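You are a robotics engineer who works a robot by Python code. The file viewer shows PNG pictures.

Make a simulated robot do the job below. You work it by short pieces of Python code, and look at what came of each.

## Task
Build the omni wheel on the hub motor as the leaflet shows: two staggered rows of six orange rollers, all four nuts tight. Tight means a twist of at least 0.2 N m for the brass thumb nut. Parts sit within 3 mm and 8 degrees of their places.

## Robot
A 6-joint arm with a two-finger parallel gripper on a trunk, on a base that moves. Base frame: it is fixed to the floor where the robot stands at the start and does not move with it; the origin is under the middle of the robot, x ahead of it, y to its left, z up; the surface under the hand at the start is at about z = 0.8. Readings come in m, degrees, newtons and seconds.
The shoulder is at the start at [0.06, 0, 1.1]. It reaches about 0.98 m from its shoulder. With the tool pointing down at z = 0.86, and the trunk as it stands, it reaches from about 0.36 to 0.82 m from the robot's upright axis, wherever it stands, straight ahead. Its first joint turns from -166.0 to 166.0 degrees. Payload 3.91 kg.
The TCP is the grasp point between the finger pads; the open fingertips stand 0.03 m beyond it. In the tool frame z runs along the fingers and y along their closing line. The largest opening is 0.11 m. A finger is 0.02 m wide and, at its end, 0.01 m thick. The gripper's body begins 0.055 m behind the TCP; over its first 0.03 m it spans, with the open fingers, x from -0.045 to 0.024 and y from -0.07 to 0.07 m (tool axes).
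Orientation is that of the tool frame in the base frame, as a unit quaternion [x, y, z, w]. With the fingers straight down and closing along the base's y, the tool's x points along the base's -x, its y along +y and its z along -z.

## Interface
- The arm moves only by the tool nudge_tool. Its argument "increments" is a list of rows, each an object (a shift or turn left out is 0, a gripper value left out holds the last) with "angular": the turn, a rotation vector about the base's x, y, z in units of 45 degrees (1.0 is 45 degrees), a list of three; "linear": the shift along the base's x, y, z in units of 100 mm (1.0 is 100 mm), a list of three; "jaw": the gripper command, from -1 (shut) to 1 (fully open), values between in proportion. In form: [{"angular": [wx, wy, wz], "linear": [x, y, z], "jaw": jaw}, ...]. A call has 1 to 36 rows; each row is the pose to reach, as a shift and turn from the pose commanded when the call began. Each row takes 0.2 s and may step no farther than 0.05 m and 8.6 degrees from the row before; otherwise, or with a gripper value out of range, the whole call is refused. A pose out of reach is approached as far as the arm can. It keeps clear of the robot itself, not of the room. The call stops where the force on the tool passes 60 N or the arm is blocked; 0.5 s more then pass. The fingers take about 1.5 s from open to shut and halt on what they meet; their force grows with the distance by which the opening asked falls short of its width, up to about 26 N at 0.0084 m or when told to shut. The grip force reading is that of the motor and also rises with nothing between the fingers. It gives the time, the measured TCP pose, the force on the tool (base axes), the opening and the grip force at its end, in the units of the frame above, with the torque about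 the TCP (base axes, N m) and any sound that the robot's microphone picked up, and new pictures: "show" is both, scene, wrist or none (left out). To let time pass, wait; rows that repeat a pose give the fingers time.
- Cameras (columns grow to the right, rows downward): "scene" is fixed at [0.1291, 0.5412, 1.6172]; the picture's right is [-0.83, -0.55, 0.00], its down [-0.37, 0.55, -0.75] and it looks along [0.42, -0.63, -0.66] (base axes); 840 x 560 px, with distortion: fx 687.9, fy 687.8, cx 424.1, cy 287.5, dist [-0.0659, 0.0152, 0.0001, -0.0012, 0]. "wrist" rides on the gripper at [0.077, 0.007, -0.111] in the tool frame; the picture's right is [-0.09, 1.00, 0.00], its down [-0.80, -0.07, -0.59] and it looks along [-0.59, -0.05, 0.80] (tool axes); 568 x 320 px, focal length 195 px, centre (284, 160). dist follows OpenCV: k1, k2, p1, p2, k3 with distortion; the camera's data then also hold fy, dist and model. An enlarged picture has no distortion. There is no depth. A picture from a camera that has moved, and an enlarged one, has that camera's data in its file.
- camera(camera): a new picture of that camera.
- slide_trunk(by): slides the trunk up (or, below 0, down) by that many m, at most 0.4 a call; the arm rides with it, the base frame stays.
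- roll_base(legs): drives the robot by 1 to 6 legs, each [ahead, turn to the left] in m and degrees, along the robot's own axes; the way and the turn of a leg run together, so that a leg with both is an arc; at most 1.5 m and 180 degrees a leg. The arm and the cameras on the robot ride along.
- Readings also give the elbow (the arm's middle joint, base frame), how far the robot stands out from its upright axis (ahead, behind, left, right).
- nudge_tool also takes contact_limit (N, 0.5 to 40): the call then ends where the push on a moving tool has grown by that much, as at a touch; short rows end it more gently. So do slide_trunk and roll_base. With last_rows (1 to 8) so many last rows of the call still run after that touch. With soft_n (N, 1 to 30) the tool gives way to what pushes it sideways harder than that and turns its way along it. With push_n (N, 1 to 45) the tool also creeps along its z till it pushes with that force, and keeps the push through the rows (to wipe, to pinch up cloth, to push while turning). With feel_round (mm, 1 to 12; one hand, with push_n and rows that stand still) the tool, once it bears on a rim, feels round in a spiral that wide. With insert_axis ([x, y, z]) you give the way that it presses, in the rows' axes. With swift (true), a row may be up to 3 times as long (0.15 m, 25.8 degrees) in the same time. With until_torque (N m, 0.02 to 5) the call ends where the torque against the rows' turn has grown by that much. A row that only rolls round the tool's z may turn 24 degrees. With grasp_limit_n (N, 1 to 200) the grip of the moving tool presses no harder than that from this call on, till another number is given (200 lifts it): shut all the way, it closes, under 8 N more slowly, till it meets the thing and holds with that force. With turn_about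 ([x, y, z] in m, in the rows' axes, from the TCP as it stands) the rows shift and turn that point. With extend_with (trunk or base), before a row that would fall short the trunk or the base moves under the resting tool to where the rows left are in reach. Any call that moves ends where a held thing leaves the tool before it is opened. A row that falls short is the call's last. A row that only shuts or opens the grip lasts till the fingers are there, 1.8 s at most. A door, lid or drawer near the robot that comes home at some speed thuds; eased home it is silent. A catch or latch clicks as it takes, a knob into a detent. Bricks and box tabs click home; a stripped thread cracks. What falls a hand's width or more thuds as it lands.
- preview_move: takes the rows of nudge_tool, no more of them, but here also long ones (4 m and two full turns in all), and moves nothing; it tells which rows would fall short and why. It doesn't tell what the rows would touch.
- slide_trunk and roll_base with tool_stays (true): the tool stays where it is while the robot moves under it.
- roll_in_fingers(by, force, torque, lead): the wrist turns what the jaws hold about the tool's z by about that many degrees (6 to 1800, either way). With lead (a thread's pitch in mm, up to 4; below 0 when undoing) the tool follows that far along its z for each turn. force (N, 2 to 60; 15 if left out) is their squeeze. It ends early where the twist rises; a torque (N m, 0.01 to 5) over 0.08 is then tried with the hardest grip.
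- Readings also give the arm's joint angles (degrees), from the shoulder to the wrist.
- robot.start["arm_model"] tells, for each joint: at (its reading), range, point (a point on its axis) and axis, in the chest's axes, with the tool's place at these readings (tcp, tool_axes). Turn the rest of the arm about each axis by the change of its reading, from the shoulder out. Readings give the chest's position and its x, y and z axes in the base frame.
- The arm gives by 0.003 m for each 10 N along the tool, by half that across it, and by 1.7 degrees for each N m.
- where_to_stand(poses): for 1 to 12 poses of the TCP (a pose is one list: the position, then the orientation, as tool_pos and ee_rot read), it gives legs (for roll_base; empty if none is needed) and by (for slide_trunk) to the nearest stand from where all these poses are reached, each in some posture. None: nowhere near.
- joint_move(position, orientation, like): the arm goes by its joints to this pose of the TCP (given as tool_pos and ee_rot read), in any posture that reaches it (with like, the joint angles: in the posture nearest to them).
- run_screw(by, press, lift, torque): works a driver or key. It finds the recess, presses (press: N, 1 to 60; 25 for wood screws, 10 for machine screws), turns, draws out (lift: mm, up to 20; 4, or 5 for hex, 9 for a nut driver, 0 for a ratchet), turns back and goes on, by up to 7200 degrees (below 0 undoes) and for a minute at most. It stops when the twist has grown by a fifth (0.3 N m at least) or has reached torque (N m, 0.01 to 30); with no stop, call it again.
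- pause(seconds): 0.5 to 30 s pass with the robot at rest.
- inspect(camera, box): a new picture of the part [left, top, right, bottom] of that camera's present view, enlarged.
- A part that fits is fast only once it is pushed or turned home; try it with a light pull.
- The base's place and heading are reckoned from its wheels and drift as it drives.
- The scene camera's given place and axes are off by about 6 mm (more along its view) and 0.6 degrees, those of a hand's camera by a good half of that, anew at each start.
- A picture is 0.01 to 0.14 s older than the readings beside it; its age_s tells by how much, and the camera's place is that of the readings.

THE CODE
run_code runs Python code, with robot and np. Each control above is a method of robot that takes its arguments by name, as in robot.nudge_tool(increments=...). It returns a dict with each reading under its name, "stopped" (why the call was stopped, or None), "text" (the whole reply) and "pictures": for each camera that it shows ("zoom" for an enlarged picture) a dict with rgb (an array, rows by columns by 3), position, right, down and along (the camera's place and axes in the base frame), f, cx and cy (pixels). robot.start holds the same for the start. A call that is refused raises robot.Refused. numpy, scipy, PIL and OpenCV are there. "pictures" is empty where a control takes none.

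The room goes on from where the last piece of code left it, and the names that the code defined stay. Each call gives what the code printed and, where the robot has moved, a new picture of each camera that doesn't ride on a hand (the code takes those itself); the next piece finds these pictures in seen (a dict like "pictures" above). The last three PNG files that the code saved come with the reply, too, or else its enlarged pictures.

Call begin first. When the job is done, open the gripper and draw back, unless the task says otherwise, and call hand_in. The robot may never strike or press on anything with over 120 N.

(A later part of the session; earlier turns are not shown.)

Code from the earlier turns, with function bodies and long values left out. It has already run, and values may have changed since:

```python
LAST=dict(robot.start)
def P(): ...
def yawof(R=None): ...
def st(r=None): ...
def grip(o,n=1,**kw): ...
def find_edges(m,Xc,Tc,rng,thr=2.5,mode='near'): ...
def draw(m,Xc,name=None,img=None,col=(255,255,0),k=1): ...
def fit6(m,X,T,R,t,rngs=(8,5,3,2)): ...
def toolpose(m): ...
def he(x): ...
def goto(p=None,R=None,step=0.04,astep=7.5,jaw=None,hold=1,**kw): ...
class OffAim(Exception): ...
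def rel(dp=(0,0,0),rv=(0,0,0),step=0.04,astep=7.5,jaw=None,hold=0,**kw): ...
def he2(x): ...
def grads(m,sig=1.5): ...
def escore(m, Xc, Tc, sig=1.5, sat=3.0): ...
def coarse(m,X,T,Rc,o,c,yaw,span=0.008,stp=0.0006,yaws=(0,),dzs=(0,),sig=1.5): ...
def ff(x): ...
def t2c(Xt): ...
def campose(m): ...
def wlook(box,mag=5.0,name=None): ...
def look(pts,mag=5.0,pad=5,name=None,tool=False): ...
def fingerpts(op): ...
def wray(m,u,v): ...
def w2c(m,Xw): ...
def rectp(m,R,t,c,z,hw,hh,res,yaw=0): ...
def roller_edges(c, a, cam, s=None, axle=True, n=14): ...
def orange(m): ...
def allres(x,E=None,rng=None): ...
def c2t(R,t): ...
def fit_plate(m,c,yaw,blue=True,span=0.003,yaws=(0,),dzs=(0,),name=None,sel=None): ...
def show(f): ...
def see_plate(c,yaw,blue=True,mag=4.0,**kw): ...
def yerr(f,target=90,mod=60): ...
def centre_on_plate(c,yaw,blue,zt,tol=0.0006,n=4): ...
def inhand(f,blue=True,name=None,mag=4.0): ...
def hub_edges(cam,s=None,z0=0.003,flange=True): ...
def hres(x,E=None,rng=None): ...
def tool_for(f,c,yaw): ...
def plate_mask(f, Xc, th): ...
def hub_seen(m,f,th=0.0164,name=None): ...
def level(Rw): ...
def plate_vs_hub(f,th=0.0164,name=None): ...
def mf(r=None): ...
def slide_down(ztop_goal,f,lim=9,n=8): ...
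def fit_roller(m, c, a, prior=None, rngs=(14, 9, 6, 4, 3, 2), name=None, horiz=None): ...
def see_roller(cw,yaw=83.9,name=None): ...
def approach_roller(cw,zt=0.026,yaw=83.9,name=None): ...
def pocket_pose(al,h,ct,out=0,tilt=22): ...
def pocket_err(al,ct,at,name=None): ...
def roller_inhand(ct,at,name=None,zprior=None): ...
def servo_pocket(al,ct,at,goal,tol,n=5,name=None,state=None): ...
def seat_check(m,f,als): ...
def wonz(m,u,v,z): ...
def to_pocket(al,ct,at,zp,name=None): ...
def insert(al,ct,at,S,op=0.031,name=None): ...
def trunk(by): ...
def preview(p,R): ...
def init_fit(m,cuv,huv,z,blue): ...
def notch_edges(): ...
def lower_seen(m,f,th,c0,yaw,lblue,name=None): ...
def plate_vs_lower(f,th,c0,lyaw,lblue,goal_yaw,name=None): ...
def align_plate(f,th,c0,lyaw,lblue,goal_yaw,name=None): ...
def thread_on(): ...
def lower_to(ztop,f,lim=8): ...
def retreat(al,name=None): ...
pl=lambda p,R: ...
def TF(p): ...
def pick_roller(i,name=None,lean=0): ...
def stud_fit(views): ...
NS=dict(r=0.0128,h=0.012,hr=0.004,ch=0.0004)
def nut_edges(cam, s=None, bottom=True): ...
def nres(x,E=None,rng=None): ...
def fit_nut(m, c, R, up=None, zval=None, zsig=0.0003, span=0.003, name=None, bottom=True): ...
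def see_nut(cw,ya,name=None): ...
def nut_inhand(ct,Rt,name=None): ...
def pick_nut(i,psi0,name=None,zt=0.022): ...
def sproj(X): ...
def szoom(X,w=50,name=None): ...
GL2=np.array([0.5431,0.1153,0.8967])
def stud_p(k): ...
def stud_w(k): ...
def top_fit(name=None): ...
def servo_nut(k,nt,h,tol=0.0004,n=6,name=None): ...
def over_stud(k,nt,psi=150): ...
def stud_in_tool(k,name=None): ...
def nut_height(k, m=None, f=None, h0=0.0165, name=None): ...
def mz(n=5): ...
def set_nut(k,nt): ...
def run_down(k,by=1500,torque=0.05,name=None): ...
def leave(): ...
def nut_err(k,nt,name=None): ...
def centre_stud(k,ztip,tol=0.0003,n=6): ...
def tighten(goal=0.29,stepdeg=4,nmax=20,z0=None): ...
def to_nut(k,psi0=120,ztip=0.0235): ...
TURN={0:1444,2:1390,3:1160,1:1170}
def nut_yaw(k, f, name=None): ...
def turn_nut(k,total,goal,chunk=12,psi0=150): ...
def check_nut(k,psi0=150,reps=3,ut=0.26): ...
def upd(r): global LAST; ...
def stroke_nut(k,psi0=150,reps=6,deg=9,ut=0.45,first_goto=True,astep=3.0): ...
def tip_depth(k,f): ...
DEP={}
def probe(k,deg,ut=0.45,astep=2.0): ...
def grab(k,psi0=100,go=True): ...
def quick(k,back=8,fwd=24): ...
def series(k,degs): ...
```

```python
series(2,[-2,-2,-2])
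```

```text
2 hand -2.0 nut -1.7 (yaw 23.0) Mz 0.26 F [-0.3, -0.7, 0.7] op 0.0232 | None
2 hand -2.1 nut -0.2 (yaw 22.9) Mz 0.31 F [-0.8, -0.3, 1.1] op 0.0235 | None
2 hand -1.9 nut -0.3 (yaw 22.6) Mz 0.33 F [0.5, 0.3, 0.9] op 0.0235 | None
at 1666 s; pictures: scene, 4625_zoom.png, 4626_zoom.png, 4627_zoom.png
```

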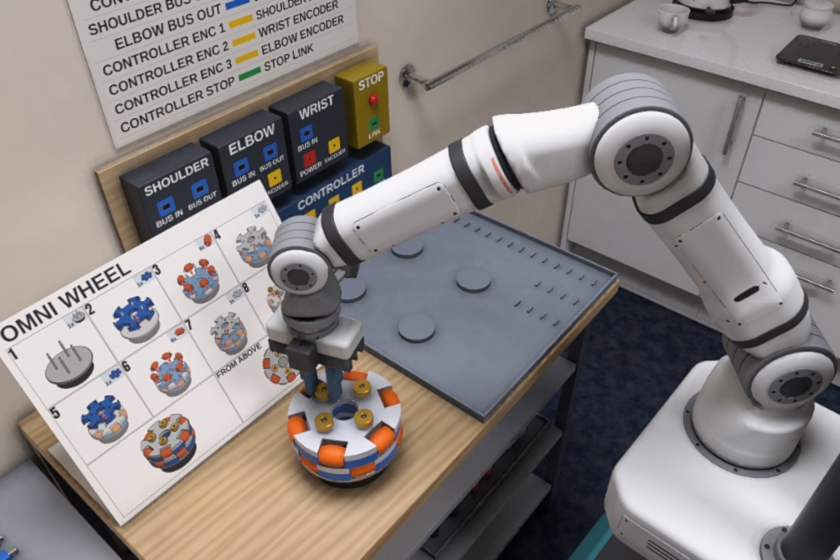

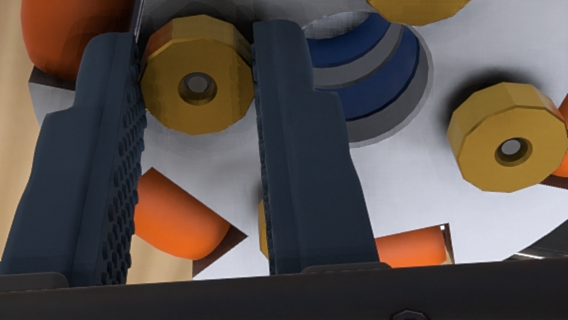

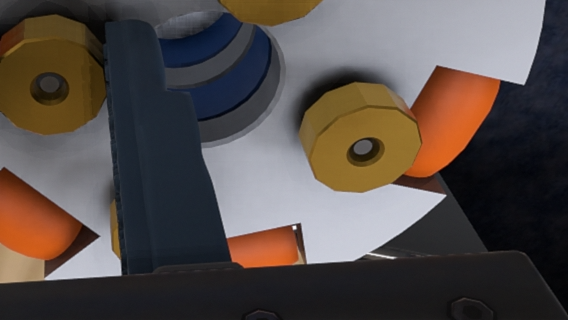

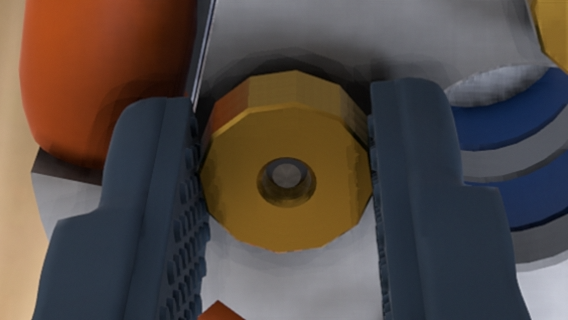

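```python
grip(0.034,2); st()
leave()
grab(0)
series(0,[6,-3,-3,-2,-2])
```

```text
t 1667.1 p [0.579, 0.1119, 0.9325] yaw 102.91 z [-0.0016  0.0012 -1.    ] F [-0.3, -0.3, 0.6] M [0.0, 0.01, 0.02] op 0.0337 gf 0.0 stop None
  nut 0 top 14.6 mm, yaw 9.0, score 0.74
  stud in tool [-0.29  0.44 22.44] tilt [-0.03 -0.17]
t 1674.7 p [0.5069, 0.1182, 0.9313] yaw 93.65 z [-2.8e-03 -1.0e-04 -1.0e+00] F [-1.0, 0.2, 0.9] M [0.0, 0.03, -0.01] op 0.0232 gf 25.6 stop None
0 hand 5.7 nut 6.2 (yaw 15.5) Mz -0.16 F [1.1, -2.3, 0.2] op 0.0232 | None
0 hand -2.0 nut -1.1 (yaw 14.4) Mz 0.20 F [-0.2, -4.2, 0.9] op 0.0232 | None
0 hand -2.7 nut -2.2 (yaw 12.0) Mz 0.20 F [1.6, -2.3, -0.3] op 0.0232 | None
0 hand -2.2 nut -1.6 (yaw 10.4) Mz 0.22 F [-2.5, -1.2, 0.1] op 0.0232 | None
0 hand -1.9 nut -1.2 (yaw 9.5) Mz 0.36 F [-1.9, -1.5, -0.7] op 0.0233 | None
at 1678 s; pictures: scene, 4730_zoom.png, 4731_zoom.png, 4732_zoom.png
```

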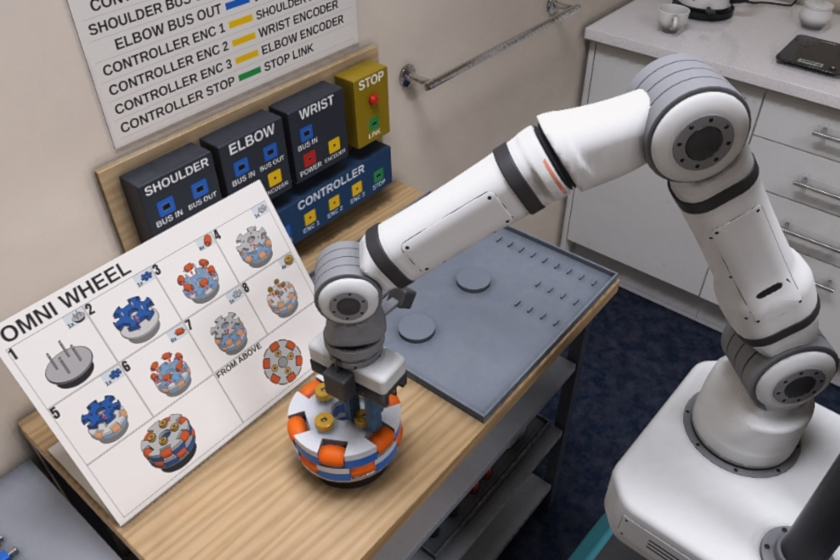

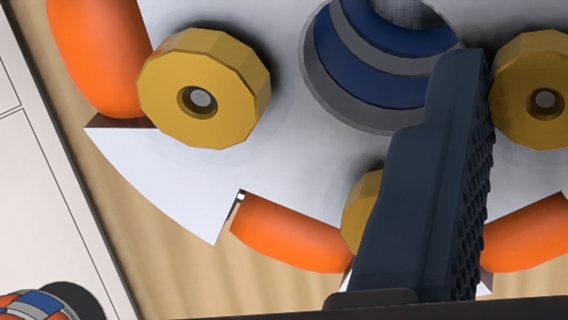

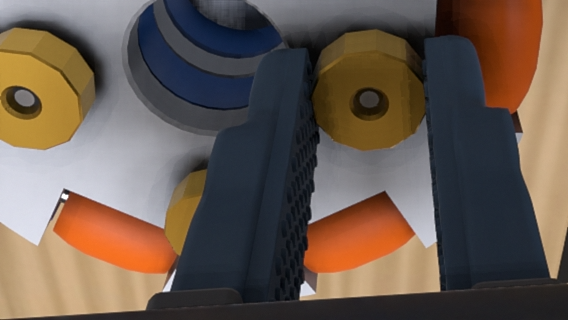

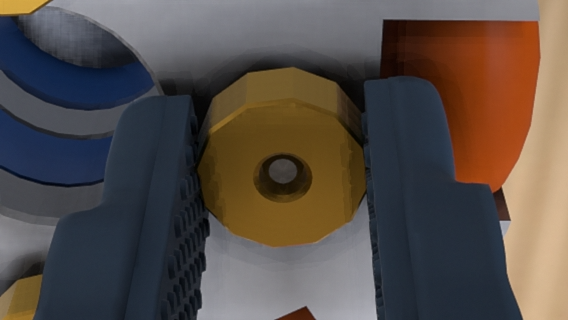

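```python
def sweep(k,total,step=3.0,stop_op=0.0237):
    m,f,s=stud_in_tool(k); ny=nut_yaw(k,f); y0=yawof(); log=[]
    n=int(round(abs(total)/step)); d=np.sign(total)*step
    for i in range(n):
        r=rel((0,0,0),(0,0,d),astep=min(step,3.0),until_torque=0.6)
        log.append((round((yawof()-y0+180)%360-180,1),r['moment'][2],r['opening']))
        if r['stopped'] or r['opening']>=stop_op or np.linalg.norm(r['ft_force'])>12: 
            print('end:',r['stopped'],r['opening'],r['ft_force']); break
    m,f,s=stud_in_tool(k); n2=nut_yaw(k,f); dy=log[-1][0]
    dn=dy+((n2-ny-dy+15)%30-15); TURN[k]-=dn
    print(k,'hand %.1f nut %.1f (yaw %.1f -> %.1f)'%(dy,dn,ny,n2),'F',LAST['ft_force'])
    print('   ',' '.join('%.0f:%.2f'%(a,b) for a,b,c in log)); return log
grip(0.034,2); leave()
grab(1,psi0=115)
L1=sweep(1,-48)
```

```text
  nut 1 top 14.9 mm, yaw 4.5, score 0.64
  stud in tool [ 0.26  0.15 21.06] tilt [ 0.03 -0.11]
  stud in tool [-0.84  0.38 21.78] tilt [ 0.03 -0.19]
  stud in tool [ 0.22  0.44 22.57] tilt [ 0.03 -0.09]
  stud in tool [ 0.06 -0.52 23.55] tilt [-0.03 -0.05]
  stud in tool [ 0.13  0.57 22.12] tilt [-0.01 -0.12]
t 1690.2 p [0.5401, 0.0797, 0.9306] yaw 118.15 z [-2.7e-03 -7.0e-04 -1.0e+00] F [-0.6, 0.1, -0.8] M [-0.03, 0.07, -0.01] op 0.0233 gf 25.8 stop None
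end: None 0.0237 [1.9, 1.2, -0.3]
1 hand -45.0 nut -34.2 (yaw 3.5 -> 29.3) F [1.9, 1.2, -0.3]
    -3:0.19 -6:0.21 -9:0.26 -12:0.30 -15:0.29 -18:0.30 -20:0.25 -24:0.31 -27:0.29 -29:0.34 -32:0.30 -36:0.30 -38:0.26 -41:0.25 -45:0.18
at 1700 s; pictures: scene, 4803_zoom.png, 4804_zoom.png, 4805_zoom.png
```

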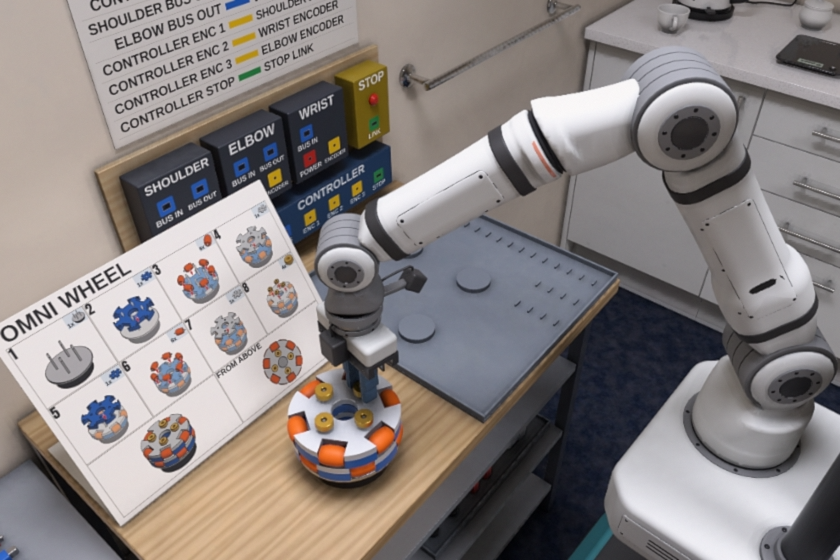

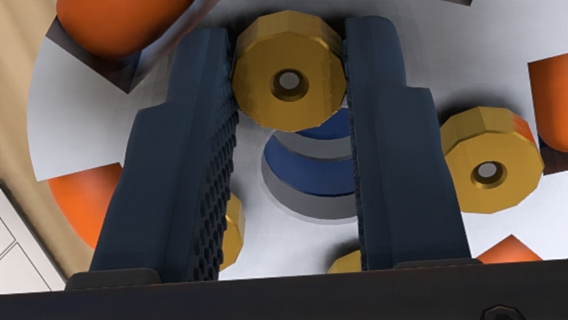

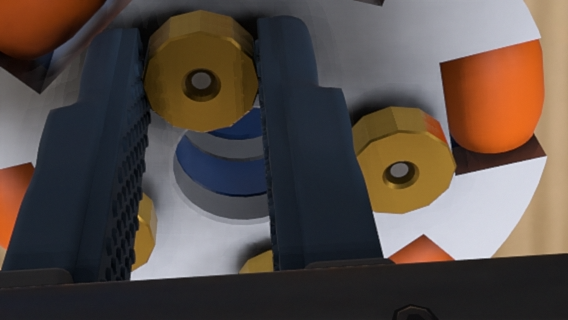

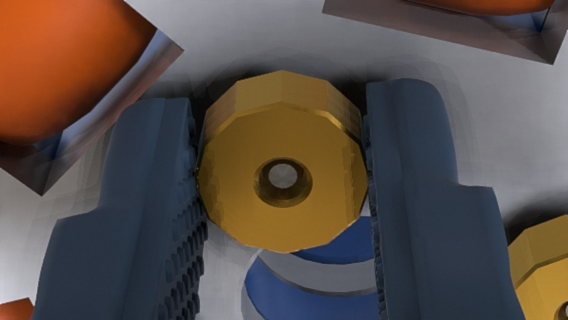

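```python
grip(0.034,2); leave()
grab(3,psi0=115)
L3=sweep(3,-48)
```

```text
nut 3 top 15.0 mm, yaw 21.0, score 0.60
  stud in tool [ 0.54  0.49 23.21] tilt [0.12 0.24]
  stud in tool [-7.700e-01 -1.000e-02  2.166e+01] tilt [0.12 0.23]
  stud in tool [ 0.9   0.81 22.71] tilt [0.16 0.25]
  stud in tool [ 0.6  -0.13 22.51] tilt [0.05 0.2 ]
t 1712.8 p [0.5464, 0.1514, 0.9318] yaw 100.80 z [ 0.0018 -0.0041 -1.    ] F [1.8, -0.2, 1.1] M [0.01, -0.04, -0.03] op 0.0231 gf 26.2 stop None
end: None 0.0239 [0.3, -0.2, 0.8]
3 hand -38.4 nut -28.3 (yaw 16.8 -> 18.5) F [0.3, -0.2, 0.8]
    -2:0.31 -5:0.29 -8:0.29 -11:0.34 -14:0.32 -17:0.33 -20:0.36 -23:0.31 -26:0.35 -29:0.36 -32:0.31 -36:0.26 -38:0.23
at 1721 s; pictures: scene, 4888_zoom.png, 4889_zoom.png, 4890_zoom.png
```

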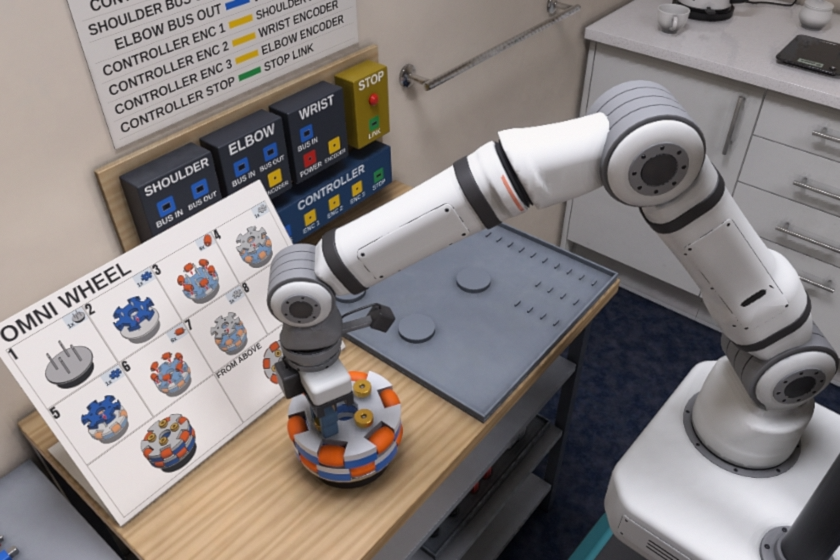

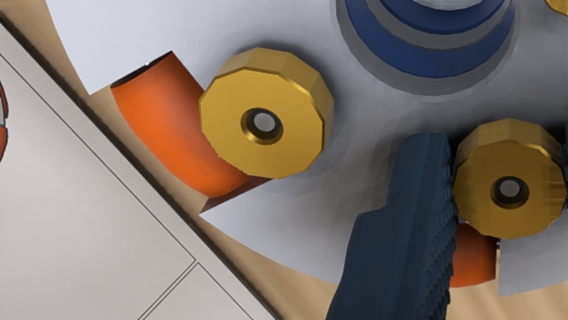

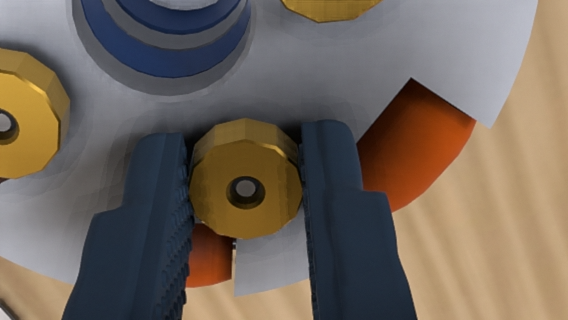

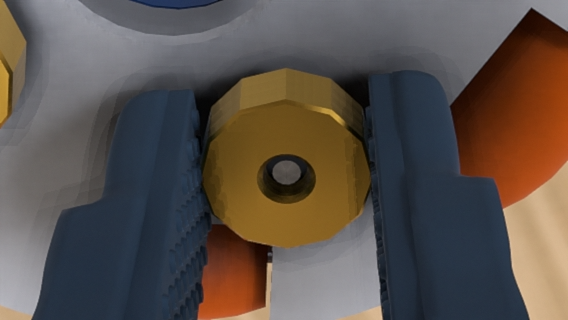

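```python
grip(0.034,2); leave()
grab(2,psi0=70)
L2=sweep(2,36)
grip(0.034,2); leave()
grab(0,psi0=110)
sweep(0,6); L0=sweep(0,-30)
```

```text
nut 2 top 15.6 mm, yaw 22.5, score 0.79
  stud in tool [-0.06  1.   23.75] tilt [-0.06 -0.08]
  stud in tool [-0.07 -0.29 22.52] tilt [-0.07 -0.02]
  stud in tool [-0.6   0.55 23.3 ] tilt [-0.07  0.01]
  stud in tool [-0.54  0.77 21.82] tilt [-0.11 -0.05]
t 1731.7 p [0.5785, 0.1115, 0.9318] yaw 76.68 z [ 0.  0. -1.] F [-2.0, -1.7, -0.1] M [0.0, 0.06, 0.0] op 0.0233 gf 25.9 stop None
2 hand 35.8 nut 34.9 (yaw 23.1 -> 28.0) F [1.6, -2.2, 0.5]
    2:-0.15 6:-0.15 8:-0.13 11:-0.15 14:-0.12 18:-0.14 20:-0.13 24:-0.14 27:-0.12 30:-0.07 32:-0.10 36:-0.07
  nut 0 top 14.2 mm, yaw 7.5, score 0.66
  stud in tool [-0.9   0.76 22.19] tilt [0.25 0.03]
  stud in tool [ 0.09 -0.12 23.08] tilt [0.21 0.06]
t 1748.9 p [0.5074, 0.1197, 0.9327] yaw 123.79 z [-1.0e-04 -4.5e-03 -1.0e+00] F [0.4, 0.7, 0.1] M [0.02, -0.03, 0.04] op 0.0232 gf 26.5 stop None
0 hand 5.5 nut 5.4 (yaw 9.1 -> 14.6) F [-0.2, -0.7, 0.2]
    2:-0.19 6:-0.18
0 hand -29.0 nut -36.8 (yaw 14.7 -> 7.9) F [-0.9, 0.8, 0.1]
    -2:0.21 -5:0.17 -8:0.33 -11:0.35 -14:0.29 -17:0.19 -20:0.21 -23:0.15 -26:0.15 -29:0.11
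at 1757 s; pictures: scene, 5048_zoom.png, 5049_zoom.png, 5050_zoom.png
```

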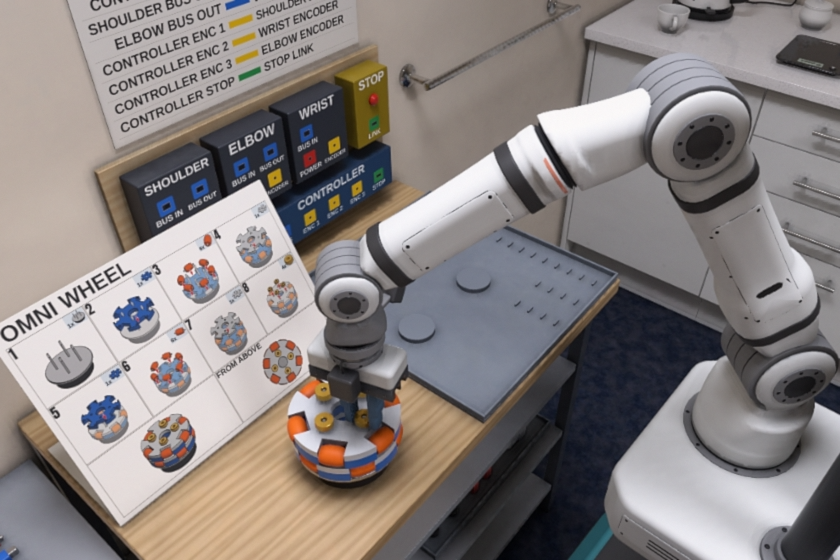

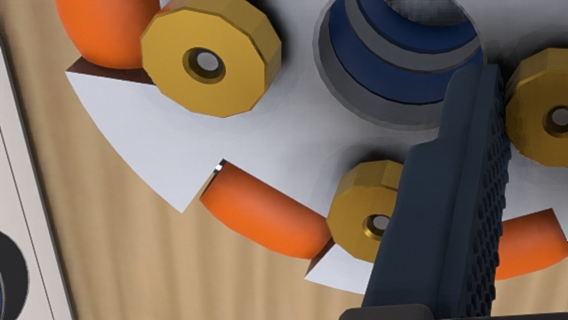

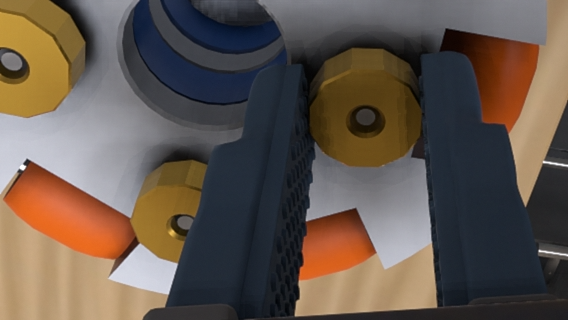

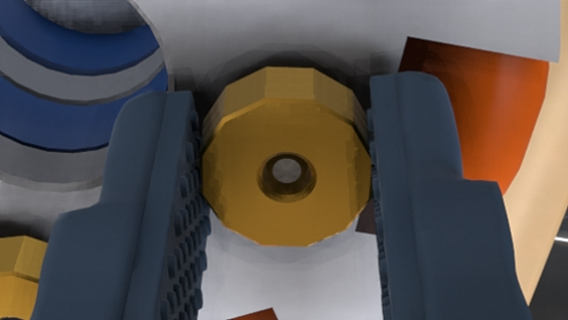

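```python
grip(0.034,2); leave()
grab(0,psi0=55)
La=sweep(0,90); Lb=sweep(0,-99,stop_op=0.0235)
```

```text
nut 0 top 14.7 mm, yaw 9.0, score 0.66
  stud in tool [ 0.54 -0.07 21.86] tilt [ 0.05 -0.29]
  stud in tool [ 0.56 -0.05 22.04] tilt [ 0.04 -0.28]
  stud in tool [ 0.11  0.95 22.93] tilt [ 0.09 -0.33]
  stud in tool [ 0.14  0.89 22.85] tilt [ 0.1  -0.33]
t 1768.5 p [0.5072, 0.1185, 0.9318] yaw 63.60 z [-0.0034 -0.0021 -1.    ] F [-2.1, -1.8, 1.1] M [0.01, 0.0, -0.01] op 0.0235 gf 25.8 stop None
0 hand 89.6 nut 90.2 (yaw 8.4 -> 8.6) F [0.1, -3.4, 3.3]
    2:-0.18 5:-0.19 8:-0.13 12:-0.18 14:-0.16 18:-0.11 20:-0.14 24:-0.13 27:-0.16 30:-0.11 33:-0.11 36:-0.11 38:-0.10 42:-0.10 45:-0.08 48:-0.09 51:-0.12 54:-0.05 57:-0.11 60:-0.09 63:-0.06 66:-0.05 68:-0.05 72:-0.03 75:-0.06 78:-0.01 81:-0.04 84:0.00 87:-0.02 90:-0.02
end: None 0.0235 [0.8, -2.9, 0.7]
0 hand -2.5 nut -2.0 (yaw 8.5 -> 6.5) F [0.8, -2.9, 0.7]
    -2:0.04
at 1788 s; pictures: scene, 5156_zoom.png, 5157_zoom.png, 5158_zoom.png
```

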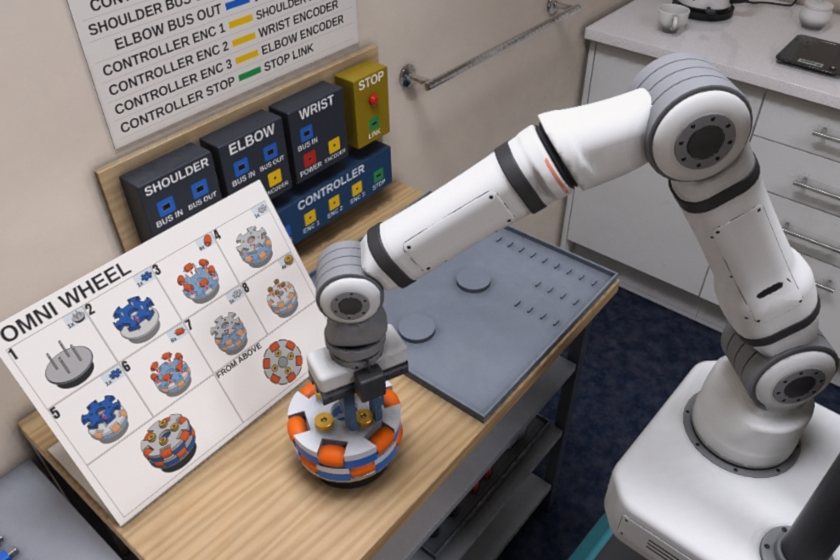

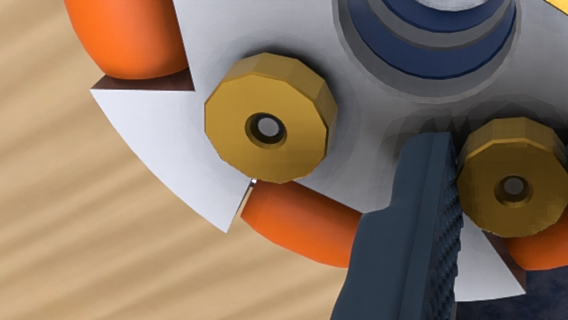

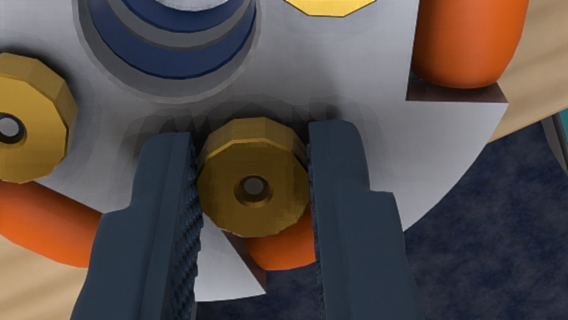

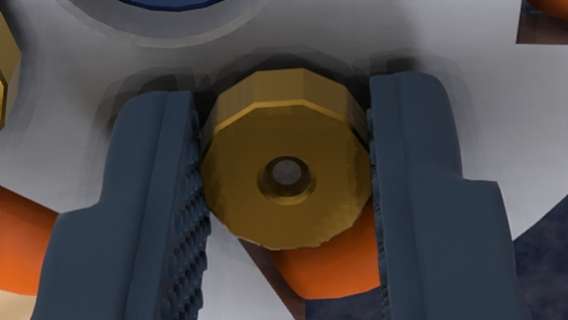

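```python
Lb=sweep(0,-93,stop_op=0.0239)
```

```text
0 hand -92.4 nut -87.6 (yaw 6.4 -> 8.8) F [-1.5, -0.3, -1.0]
    -3:0.04 -6:0.02 -9:0.03 -12:0.04 -15:0.06 -18:0.04 -21:0.08 -24:0.05 -27:0.08 -30:0.08 -33:0.09 -36:0.10 -39:0.13 -42:0.09 -45:0.16 -48:0.12 -51:0.11 -54:0.15 -57:0.16 -60:0.13 -63:0.20 -66:0.14 -69:0.13 -72:0.17 -75:0.20 -78:0.17 -81:0.19 -84:0.17 -87:0.18 -90:0.21 -92:0.30
at 1807 s; pictures: scene, 5200_zoom.png, 5201_zoom.png, 5202_zoom.png
```

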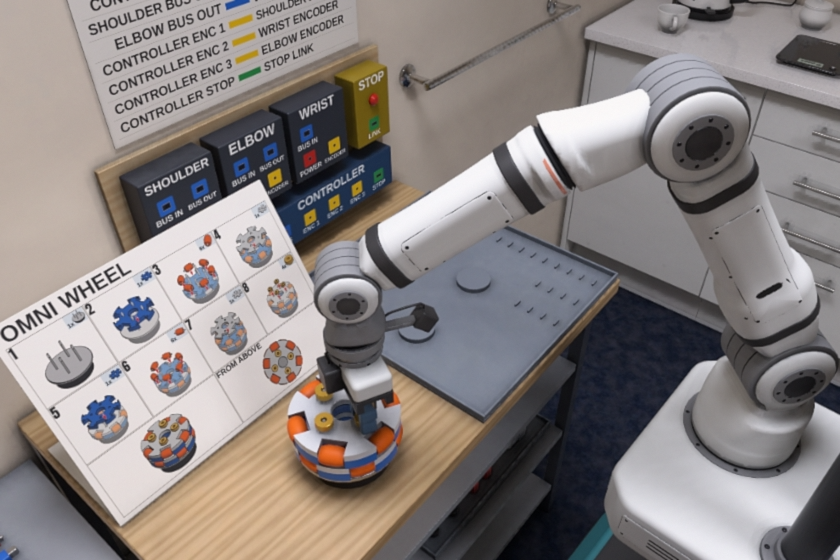

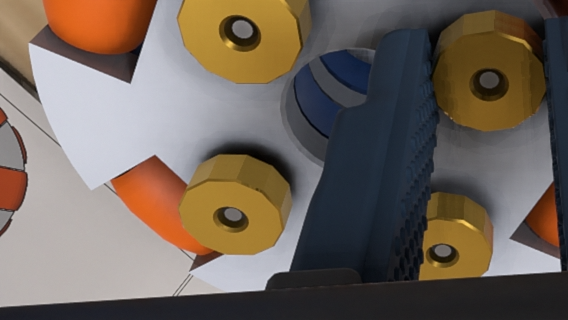

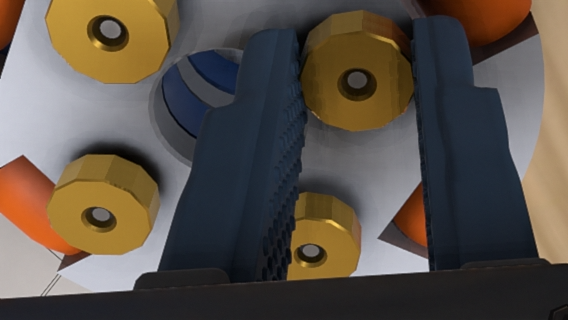

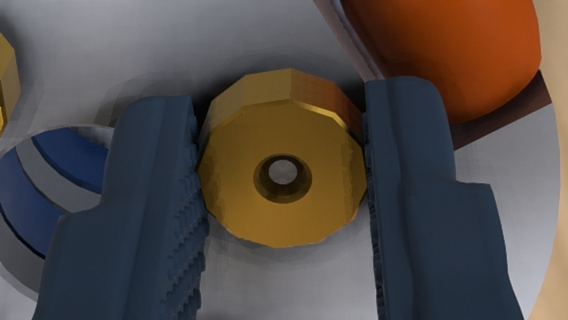

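```python
grip(0.034,2); leave()
grab(0,psi0=60)
Lc=sweep(0,66,step=6,stop_op=0.024); Ld=sweep(0,-70,step=1.0,stop_op=0.0239)
import matplotlib
```

```text
nut 0 top 14.6 mm, yaw 9.0, score 0.64
  stud in tool [-0.07  0.92 22.49] tilt [ 0.07 -0.15]
  stud in tool [ 0.59  0.15 22.16] tilt [ 0.18 -0.08]
  stud in tool [-0.33 -0.31 23.17] tilt [ 0.12 -0.08]
  stud in tool [ 0.7   0.27 21.73] tilt [ 0.2  -0.11]
t 1817.0 p [0.5091, 0.1201, 0.9297] yaw 63.09 z [-7.0e-04 -2.8e-03 -1.0e+00] F [0.5, -0.6, 0.0] M [-0.01, 0.0, 0.0] op 0.0237 gf 26.2 stop None
0 hand 66.1 nut 65.3 (yaw 9.4 -> 14.6) F [0.0, -0.5, -0.5]
    6:-0.20 12:-0.15 18:-0.13 24:-0.09 30:-0.11 36:-0.15 42:-0.10 48:-0.10 54:-0.05 60:-0.03 66:-0.10
0 hand -69.1 nut -65.4 (yaw 14.6 -> 9.2) F [3.0, -1.6, 0.3]
    -0:0.09 -2:0.02 -3:0.04 -3:0.04 -5:0.09 -6:0.09 -7:0.09 -8:0.11 -9:0.07 -10:0.09 -10:0.03 -12:0.09 -12:0.06 -13:0.09 -14:0.14 -16:0.06 -17:0.07 -17:0.10 -19:0.10 -19:0.12 -21:0.12 -22:0.11 -23:0.11 -24:0.12 -25:0.14 -26:0.15 -26:0.12 -27:0.07 -28:0.12 -30:0.16 -30:0.14 -32:0.13 -32:0.13 -34:0.13 -35:0.10 -36:0.12 -37:0.14 -38:0.13 -38:0.16 -40:0.16 -40:0.18 -41:0.13 -42:0.12 -44:0.13 -44:0.17 -46:0.17 -46:0.15 -48:0.19 -48:0.20 -50:0.19 -51:0.18 -51:0.17 -52:0.19 -54:0.19 -55:0.08 -55:0.17 -57:0.18 -57:0.16 -59:0.20 -60:0.20 -60:0.21 -62:0.19 -62:0.21 -64:0.23 -64:0.21 -65:0.20 -66:0.19 -67:0.22 -68:0.25 -69:0.28
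Traceback (most recent call last):
  File "code114", line 4, in <module>
    import matplotlib
ModuleNotFoundError: No module named 'matplotlib'
at 1857 s; pictures: scene, 5356_zoom.png, 5357_zoom.png, 5358_zoom.png
```

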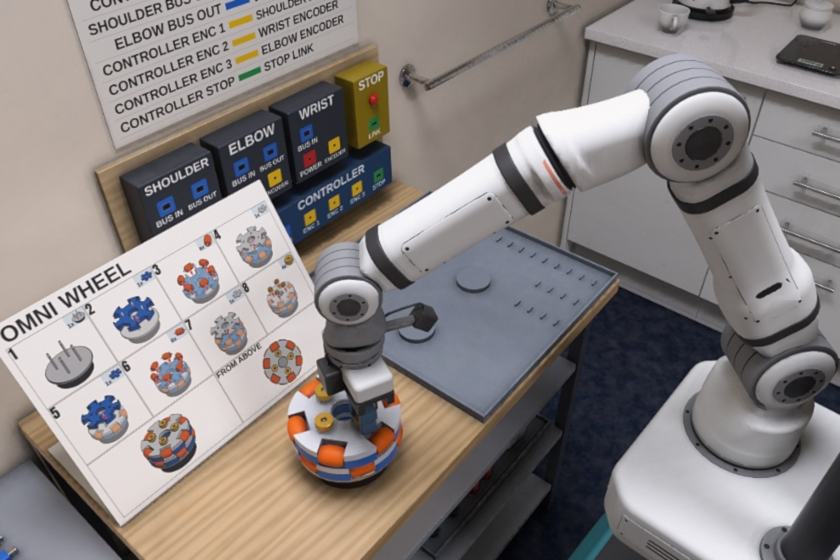

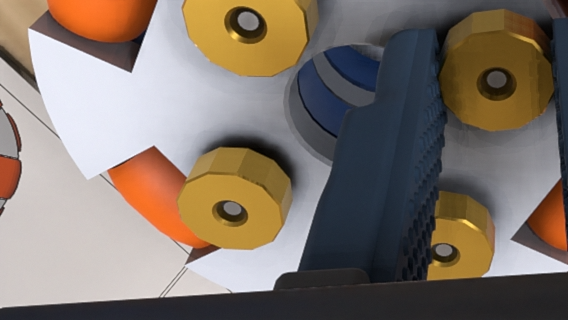

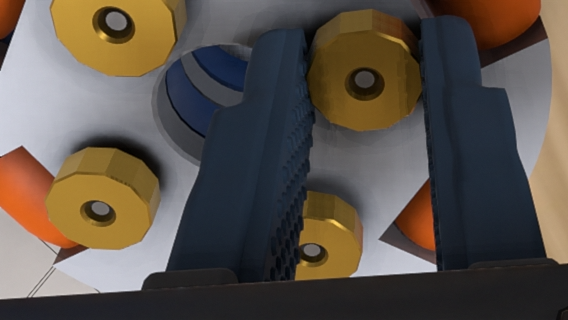

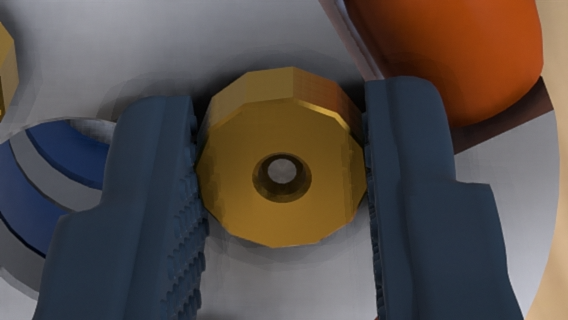

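```python
def regrip(k):
    grip(0.030,2); grab(k,go=False)
regrip(0)
Le=sweep(0,-4,step=0.5,stop_op=0.0239)
regrip(0)
Lf=sweep(0,6,step=0.3,stop_op=0.0239)
```

```text
stud in tool [ 1.38 -0.26 22.09] tilt [0.31 0.  ]
  stud in tool [ 0.15  0.32 22.84] tilt [0.29 0.07]
t 1859.9 p [0.5087, 0.1199, 0.9321] yaw 62.01 z [ 0.0014 -0.0062 -1.    ] F [0.9, 0.0, 0.2] M [0.01, -0.01, 0.0] op 0.0235 gf 25.7 stop None
0 hand -3.2 nut 0.2 (yaw 8.8 -> 9.0) F [-0.9, 1.1, 1.0]
    0:-0.01 -0:0.11 -1:0.24 -1:0.24 -2:0.19 -2:0.25 -2:0.24 -3:0.30
t 1865.3 p [0.5075, 0.119, 0.9312] yaw 62.83 z [ 0.0017  0.001  -1.    ] F [-1.2, -1.3, 0.5] M [-0.01, 0.04, 0.0] op 0.0235 gf 25.9 stop None
0 hand 5.6 nut 5.7 (yaw 8.4 -> 14.1) F [1.3, -2.7, -0.3]
    0:-0.03 0:-0.11 0:-0.10 1:-0.19 1:-0.18 1:-0.20 2:-0.20 2:-0.09 2:-0.14 2:-0.18 3:-0.17 3:-0.19 4:-0.15 4:-0.11 4:-0.16 4:-0.15 4:-0.16 4:-0.16 6:-0.13 6:-0.10
at 1872 s; pictures: scene, 5454_zoom.png, 5455_zoom.png, 5456_zoom.png
```

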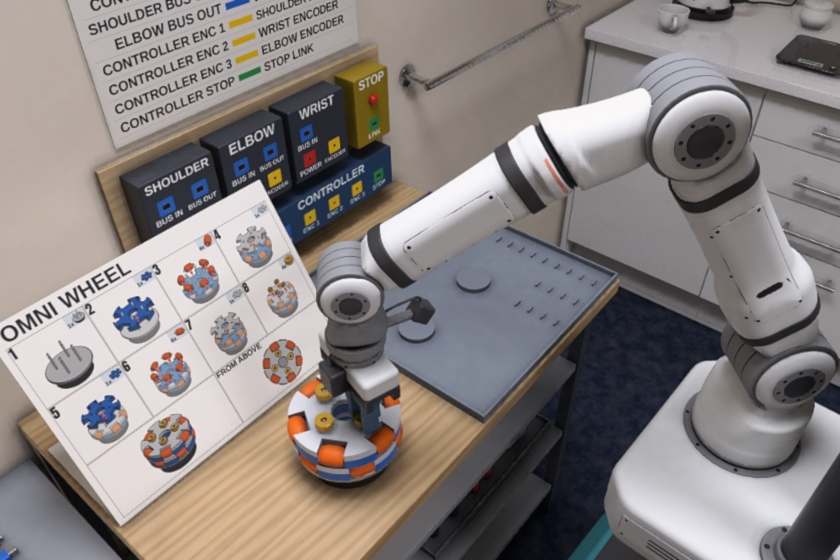

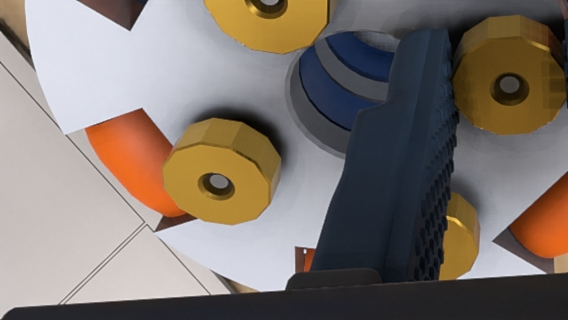

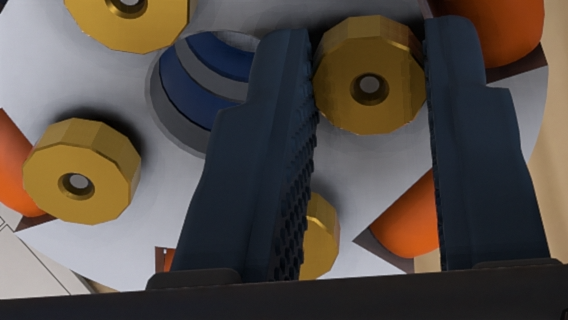

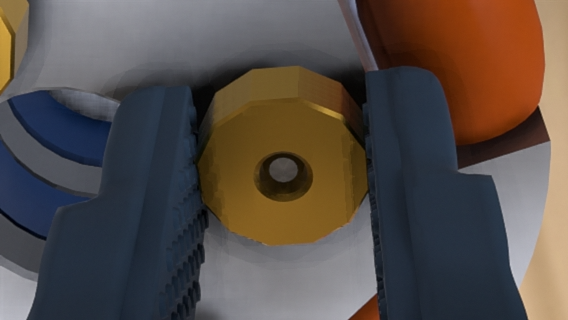

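```python
import linecache
print(NS)
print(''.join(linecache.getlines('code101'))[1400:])
for nm in ['C1','C3','C2','C0','S3','S1','S2','S0']:
    print(nm,globals().get(nm))
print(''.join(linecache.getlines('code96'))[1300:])
```

```text
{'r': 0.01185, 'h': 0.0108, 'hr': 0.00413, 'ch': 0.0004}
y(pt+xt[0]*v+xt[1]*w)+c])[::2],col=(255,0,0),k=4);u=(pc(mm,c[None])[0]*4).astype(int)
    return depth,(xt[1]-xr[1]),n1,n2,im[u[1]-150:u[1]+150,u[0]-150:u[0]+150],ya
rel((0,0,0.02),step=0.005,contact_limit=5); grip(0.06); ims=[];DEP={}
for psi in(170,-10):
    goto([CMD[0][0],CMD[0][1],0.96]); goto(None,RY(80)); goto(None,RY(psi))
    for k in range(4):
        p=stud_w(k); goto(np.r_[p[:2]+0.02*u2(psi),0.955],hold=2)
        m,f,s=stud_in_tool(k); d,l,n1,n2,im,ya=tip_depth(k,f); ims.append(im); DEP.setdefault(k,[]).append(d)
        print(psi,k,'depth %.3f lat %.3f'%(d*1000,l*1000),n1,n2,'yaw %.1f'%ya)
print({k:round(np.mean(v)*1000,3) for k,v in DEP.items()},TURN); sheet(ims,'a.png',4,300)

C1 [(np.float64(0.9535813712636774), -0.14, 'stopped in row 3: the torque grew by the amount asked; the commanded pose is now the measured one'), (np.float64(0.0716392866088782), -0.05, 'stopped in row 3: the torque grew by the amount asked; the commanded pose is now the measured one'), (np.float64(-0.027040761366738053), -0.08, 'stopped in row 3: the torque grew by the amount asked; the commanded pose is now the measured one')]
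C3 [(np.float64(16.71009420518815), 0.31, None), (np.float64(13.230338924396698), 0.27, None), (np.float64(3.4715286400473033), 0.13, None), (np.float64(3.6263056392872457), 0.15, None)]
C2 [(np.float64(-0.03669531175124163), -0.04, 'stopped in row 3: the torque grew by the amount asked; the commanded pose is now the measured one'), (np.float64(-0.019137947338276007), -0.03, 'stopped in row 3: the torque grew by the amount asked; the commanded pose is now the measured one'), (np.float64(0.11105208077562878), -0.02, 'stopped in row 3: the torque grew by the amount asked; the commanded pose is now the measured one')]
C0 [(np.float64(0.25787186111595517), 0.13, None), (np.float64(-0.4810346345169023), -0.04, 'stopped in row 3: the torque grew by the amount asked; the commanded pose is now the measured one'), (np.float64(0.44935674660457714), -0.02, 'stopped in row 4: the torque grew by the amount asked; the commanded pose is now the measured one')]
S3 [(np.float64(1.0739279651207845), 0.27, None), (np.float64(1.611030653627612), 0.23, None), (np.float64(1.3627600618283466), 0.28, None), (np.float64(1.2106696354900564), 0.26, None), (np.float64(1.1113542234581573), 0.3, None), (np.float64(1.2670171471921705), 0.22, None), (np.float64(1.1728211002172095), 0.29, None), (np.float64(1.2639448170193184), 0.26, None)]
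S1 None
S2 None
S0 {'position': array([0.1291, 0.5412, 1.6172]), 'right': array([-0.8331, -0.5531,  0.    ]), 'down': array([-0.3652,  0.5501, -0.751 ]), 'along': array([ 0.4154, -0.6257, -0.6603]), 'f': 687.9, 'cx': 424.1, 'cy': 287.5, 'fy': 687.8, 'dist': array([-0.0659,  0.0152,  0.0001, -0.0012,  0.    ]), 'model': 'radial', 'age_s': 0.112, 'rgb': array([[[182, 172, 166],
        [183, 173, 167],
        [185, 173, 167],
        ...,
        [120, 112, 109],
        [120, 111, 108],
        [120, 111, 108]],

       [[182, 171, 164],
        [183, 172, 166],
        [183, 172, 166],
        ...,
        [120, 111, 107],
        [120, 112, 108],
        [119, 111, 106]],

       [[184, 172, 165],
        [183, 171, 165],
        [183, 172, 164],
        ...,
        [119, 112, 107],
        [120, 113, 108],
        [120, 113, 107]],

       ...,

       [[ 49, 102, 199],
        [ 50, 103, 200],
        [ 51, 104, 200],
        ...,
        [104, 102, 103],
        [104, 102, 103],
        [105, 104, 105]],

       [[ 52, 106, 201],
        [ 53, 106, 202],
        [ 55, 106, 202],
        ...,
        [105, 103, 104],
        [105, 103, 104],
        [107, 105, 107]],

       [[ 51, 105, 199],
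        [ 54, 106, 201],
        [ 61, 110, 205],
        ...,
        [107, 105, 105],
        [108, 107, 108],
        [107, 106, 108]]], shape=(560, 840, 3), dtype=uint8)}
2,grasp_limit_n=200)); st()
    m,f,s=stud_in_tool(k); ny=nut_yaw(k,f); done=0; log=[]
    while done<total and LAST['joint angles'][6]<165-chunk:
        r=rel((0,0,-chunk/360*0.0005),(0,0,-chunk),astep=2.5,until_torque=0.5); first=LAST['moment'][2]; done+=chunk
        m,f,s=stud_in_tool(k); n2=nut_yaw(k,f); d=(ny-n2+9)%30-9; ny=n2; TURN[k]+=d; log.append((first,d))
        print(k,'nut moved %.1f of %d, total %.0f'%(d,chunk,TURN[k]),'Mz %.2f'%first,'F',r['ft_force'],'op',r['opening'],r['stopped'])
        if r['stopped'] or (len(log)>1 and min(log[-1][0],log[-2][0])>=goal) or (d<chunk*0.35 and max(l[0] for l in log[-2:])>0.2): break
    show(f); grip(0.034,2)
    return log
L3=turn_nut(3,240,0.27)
at 1872 s; pictures: none, as the robot has not moved
```

```python
print({k:np.round(np.array(v)*1000,3) for k,v in DEP.items()})
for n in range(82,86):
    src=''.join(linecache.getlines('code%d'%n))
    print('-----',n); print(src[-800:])
print(GL2, [ (k,stud_p(k)) for k in range(4)])
print([ (n,globals()[n]) for n in ['GL1','BL1','BL2','HUB','PL'] if n in globals()])
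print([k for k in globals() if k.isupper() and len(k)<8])
```

```text
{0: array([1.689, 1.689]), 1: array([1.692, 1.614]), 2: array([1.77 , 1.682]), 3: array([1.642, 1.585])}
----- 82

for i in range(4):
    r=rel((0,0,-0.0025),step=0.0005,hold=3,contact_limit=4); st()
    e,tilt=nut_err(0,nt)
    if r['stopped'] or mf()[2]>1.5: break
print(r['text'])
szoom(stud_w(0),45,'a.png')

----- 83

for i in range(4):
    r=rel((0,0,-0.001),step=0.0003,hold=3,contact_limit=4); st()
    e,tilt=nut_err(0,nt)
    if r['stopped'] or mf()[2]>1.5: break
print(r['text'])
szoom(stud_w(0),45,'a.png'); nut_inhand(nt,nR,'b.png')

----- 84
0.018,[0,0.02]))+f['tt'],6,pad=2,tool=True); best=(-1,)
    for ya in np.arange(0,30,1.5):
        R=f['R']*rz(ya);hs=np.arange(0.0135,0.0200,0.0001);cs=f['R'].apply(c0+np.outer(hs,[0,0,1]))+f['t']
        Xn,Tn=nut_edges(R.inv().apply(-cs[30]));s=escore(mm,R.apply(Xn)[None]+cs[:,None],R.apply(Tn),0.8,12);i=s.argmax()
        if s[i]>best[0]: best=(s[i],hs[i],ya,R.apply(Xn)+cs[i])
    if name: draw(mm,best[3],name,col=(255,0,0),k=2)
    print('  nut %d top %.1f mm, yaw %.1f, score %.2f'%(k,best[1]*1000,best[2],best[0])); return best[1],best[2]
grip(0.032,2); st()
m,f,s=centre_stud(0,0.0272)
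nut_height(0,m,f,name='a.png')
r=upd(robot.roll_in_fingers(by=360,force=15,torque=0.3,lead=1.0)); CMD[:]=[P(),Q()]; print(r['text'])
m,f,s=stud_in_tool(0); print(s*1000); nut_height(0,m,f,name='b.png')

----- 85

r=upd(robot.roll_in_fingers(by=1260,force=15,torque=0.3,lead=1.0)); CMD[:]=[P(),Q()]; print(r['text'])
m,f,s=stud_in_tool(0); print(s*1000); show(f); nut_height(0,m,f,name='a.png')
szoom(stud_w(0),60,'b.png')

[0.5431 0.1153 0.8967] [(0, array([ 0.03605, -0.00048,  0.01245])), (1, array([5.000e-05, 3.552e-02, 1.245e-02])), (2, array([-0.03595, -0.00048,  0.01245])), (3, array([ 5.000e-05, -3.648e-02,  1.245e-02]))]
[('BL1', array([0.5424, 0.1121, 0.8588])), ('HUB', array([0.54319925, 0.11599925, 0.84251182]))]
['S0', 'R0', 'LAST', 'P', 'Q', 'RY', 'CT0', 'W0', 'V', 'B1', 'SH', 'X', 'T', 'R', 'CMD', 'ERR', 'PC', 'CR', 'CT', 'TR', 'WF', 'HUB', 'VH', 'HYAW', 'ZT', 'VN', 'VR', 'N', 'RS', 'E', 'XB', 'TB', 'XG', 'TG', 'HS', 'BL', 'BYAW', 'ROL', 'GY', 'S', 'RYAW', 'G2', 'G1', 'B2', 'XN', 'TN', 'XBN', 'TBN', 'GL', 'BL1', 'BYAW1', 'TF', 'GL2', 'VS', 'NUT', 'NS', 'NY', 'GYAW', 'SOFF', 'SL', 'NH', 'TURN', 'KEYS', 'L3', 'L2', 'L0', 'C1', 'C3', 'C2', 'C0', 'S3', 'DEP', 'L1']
at 1872 s; pictures: none, as the robot has not moved
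```

```python
def turn(k,deg):
    # plain stroke with the nut gripped; tracks the nut's turn by the camera
    m,f,s=stud_in_tool(k); ny=nut_yaw(k,f); y0=yawof()
    r=rel((0,0,deg/360*0.001),(0,0,deg),astep=6.0,until_torque=0.5); mz_=r['moment'][2]
    dy=deg+((yawof()-y0-deg+180)%360-180)
    m,f,s=stud_in_tool(k); n2=nut_yaw(k,f); dn=dy+((n2-ny-dy+15)%30-15); TURN[k]-=dn
    print(k,'hand %.1f nut %.1f (yaw %.1f) total %.0f'%(dy,dn,n2,TURN[k]),'Mz %.2f'%mz_,'F',r['ft_force'],'op',r['opening'],r['stopped'])
def back(k,deg):
    grip(0.034,2); rel((0,0,0),(0,0,deg),hold=1,contact_limit=6); assert not LAST['stopped']; grab(k,go=False)
print('start',TURN[0],yawof())
turn(0,90); back(0,-120); turn(0,120); back(0,-120); turn(0,120); back(0,-120); turn(0,120)
```

```text
start 1533.2654312992045 68.39734050830582
0 hand 90.5 nut 90.8 (yaw 14.9) total 1442 Mz -0.02 F [1.6, 1.5, 0.4] op 0.0235 None
t 1880.3 p [0.5076, 0.1193, 0.9316] yaw 38.68 z [ 0.  0. -1.] F [-1.4, 1.4, -0.3] M [0.03, 0.04, -0.01] op 0.0232 gf 25.6 stop None
0 hand 119.9 nut 119.7 (yaw 15.0) total 1323 Mz -0.01 F [2.8, 1.9, 0.9] op 0.0232 None
t 1890.0 p [0.5079, 0.1183, 0.9312] yaw 38.90 z [-6.3e-03 -1.0e-04 -1.0e+00] F [-1.0, 1.3, -0.6] M [0.02, 0.04, 0.0] op 0.023 gf 26.0 stop None
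0 hand 119.9 nut 119.9 (yaw 15.3) total 1203 Mz -0.01 F [-0.7, 0.5, 1.2] op 0.023 None
t 1899.7 p [0.5077, 0.1183, 0.9316] yaw 38.54 z [-0.0025 -0.0051 -1.    ] F [0.4, -0.7, -0.2] M [0.0, 0.03, -0.05] op 0.0233 gf 26.4 stop None
0 hand 120.1 nut 119.9 (yaw 15.0) total 1083 Mz 0.00 F [-0.1, -0.8, 0.7] op 0.0233 None
at 1904 s; pictures: scene, 5533_zoom.png, 5534_zoom.png, 5535_zoom.png
```

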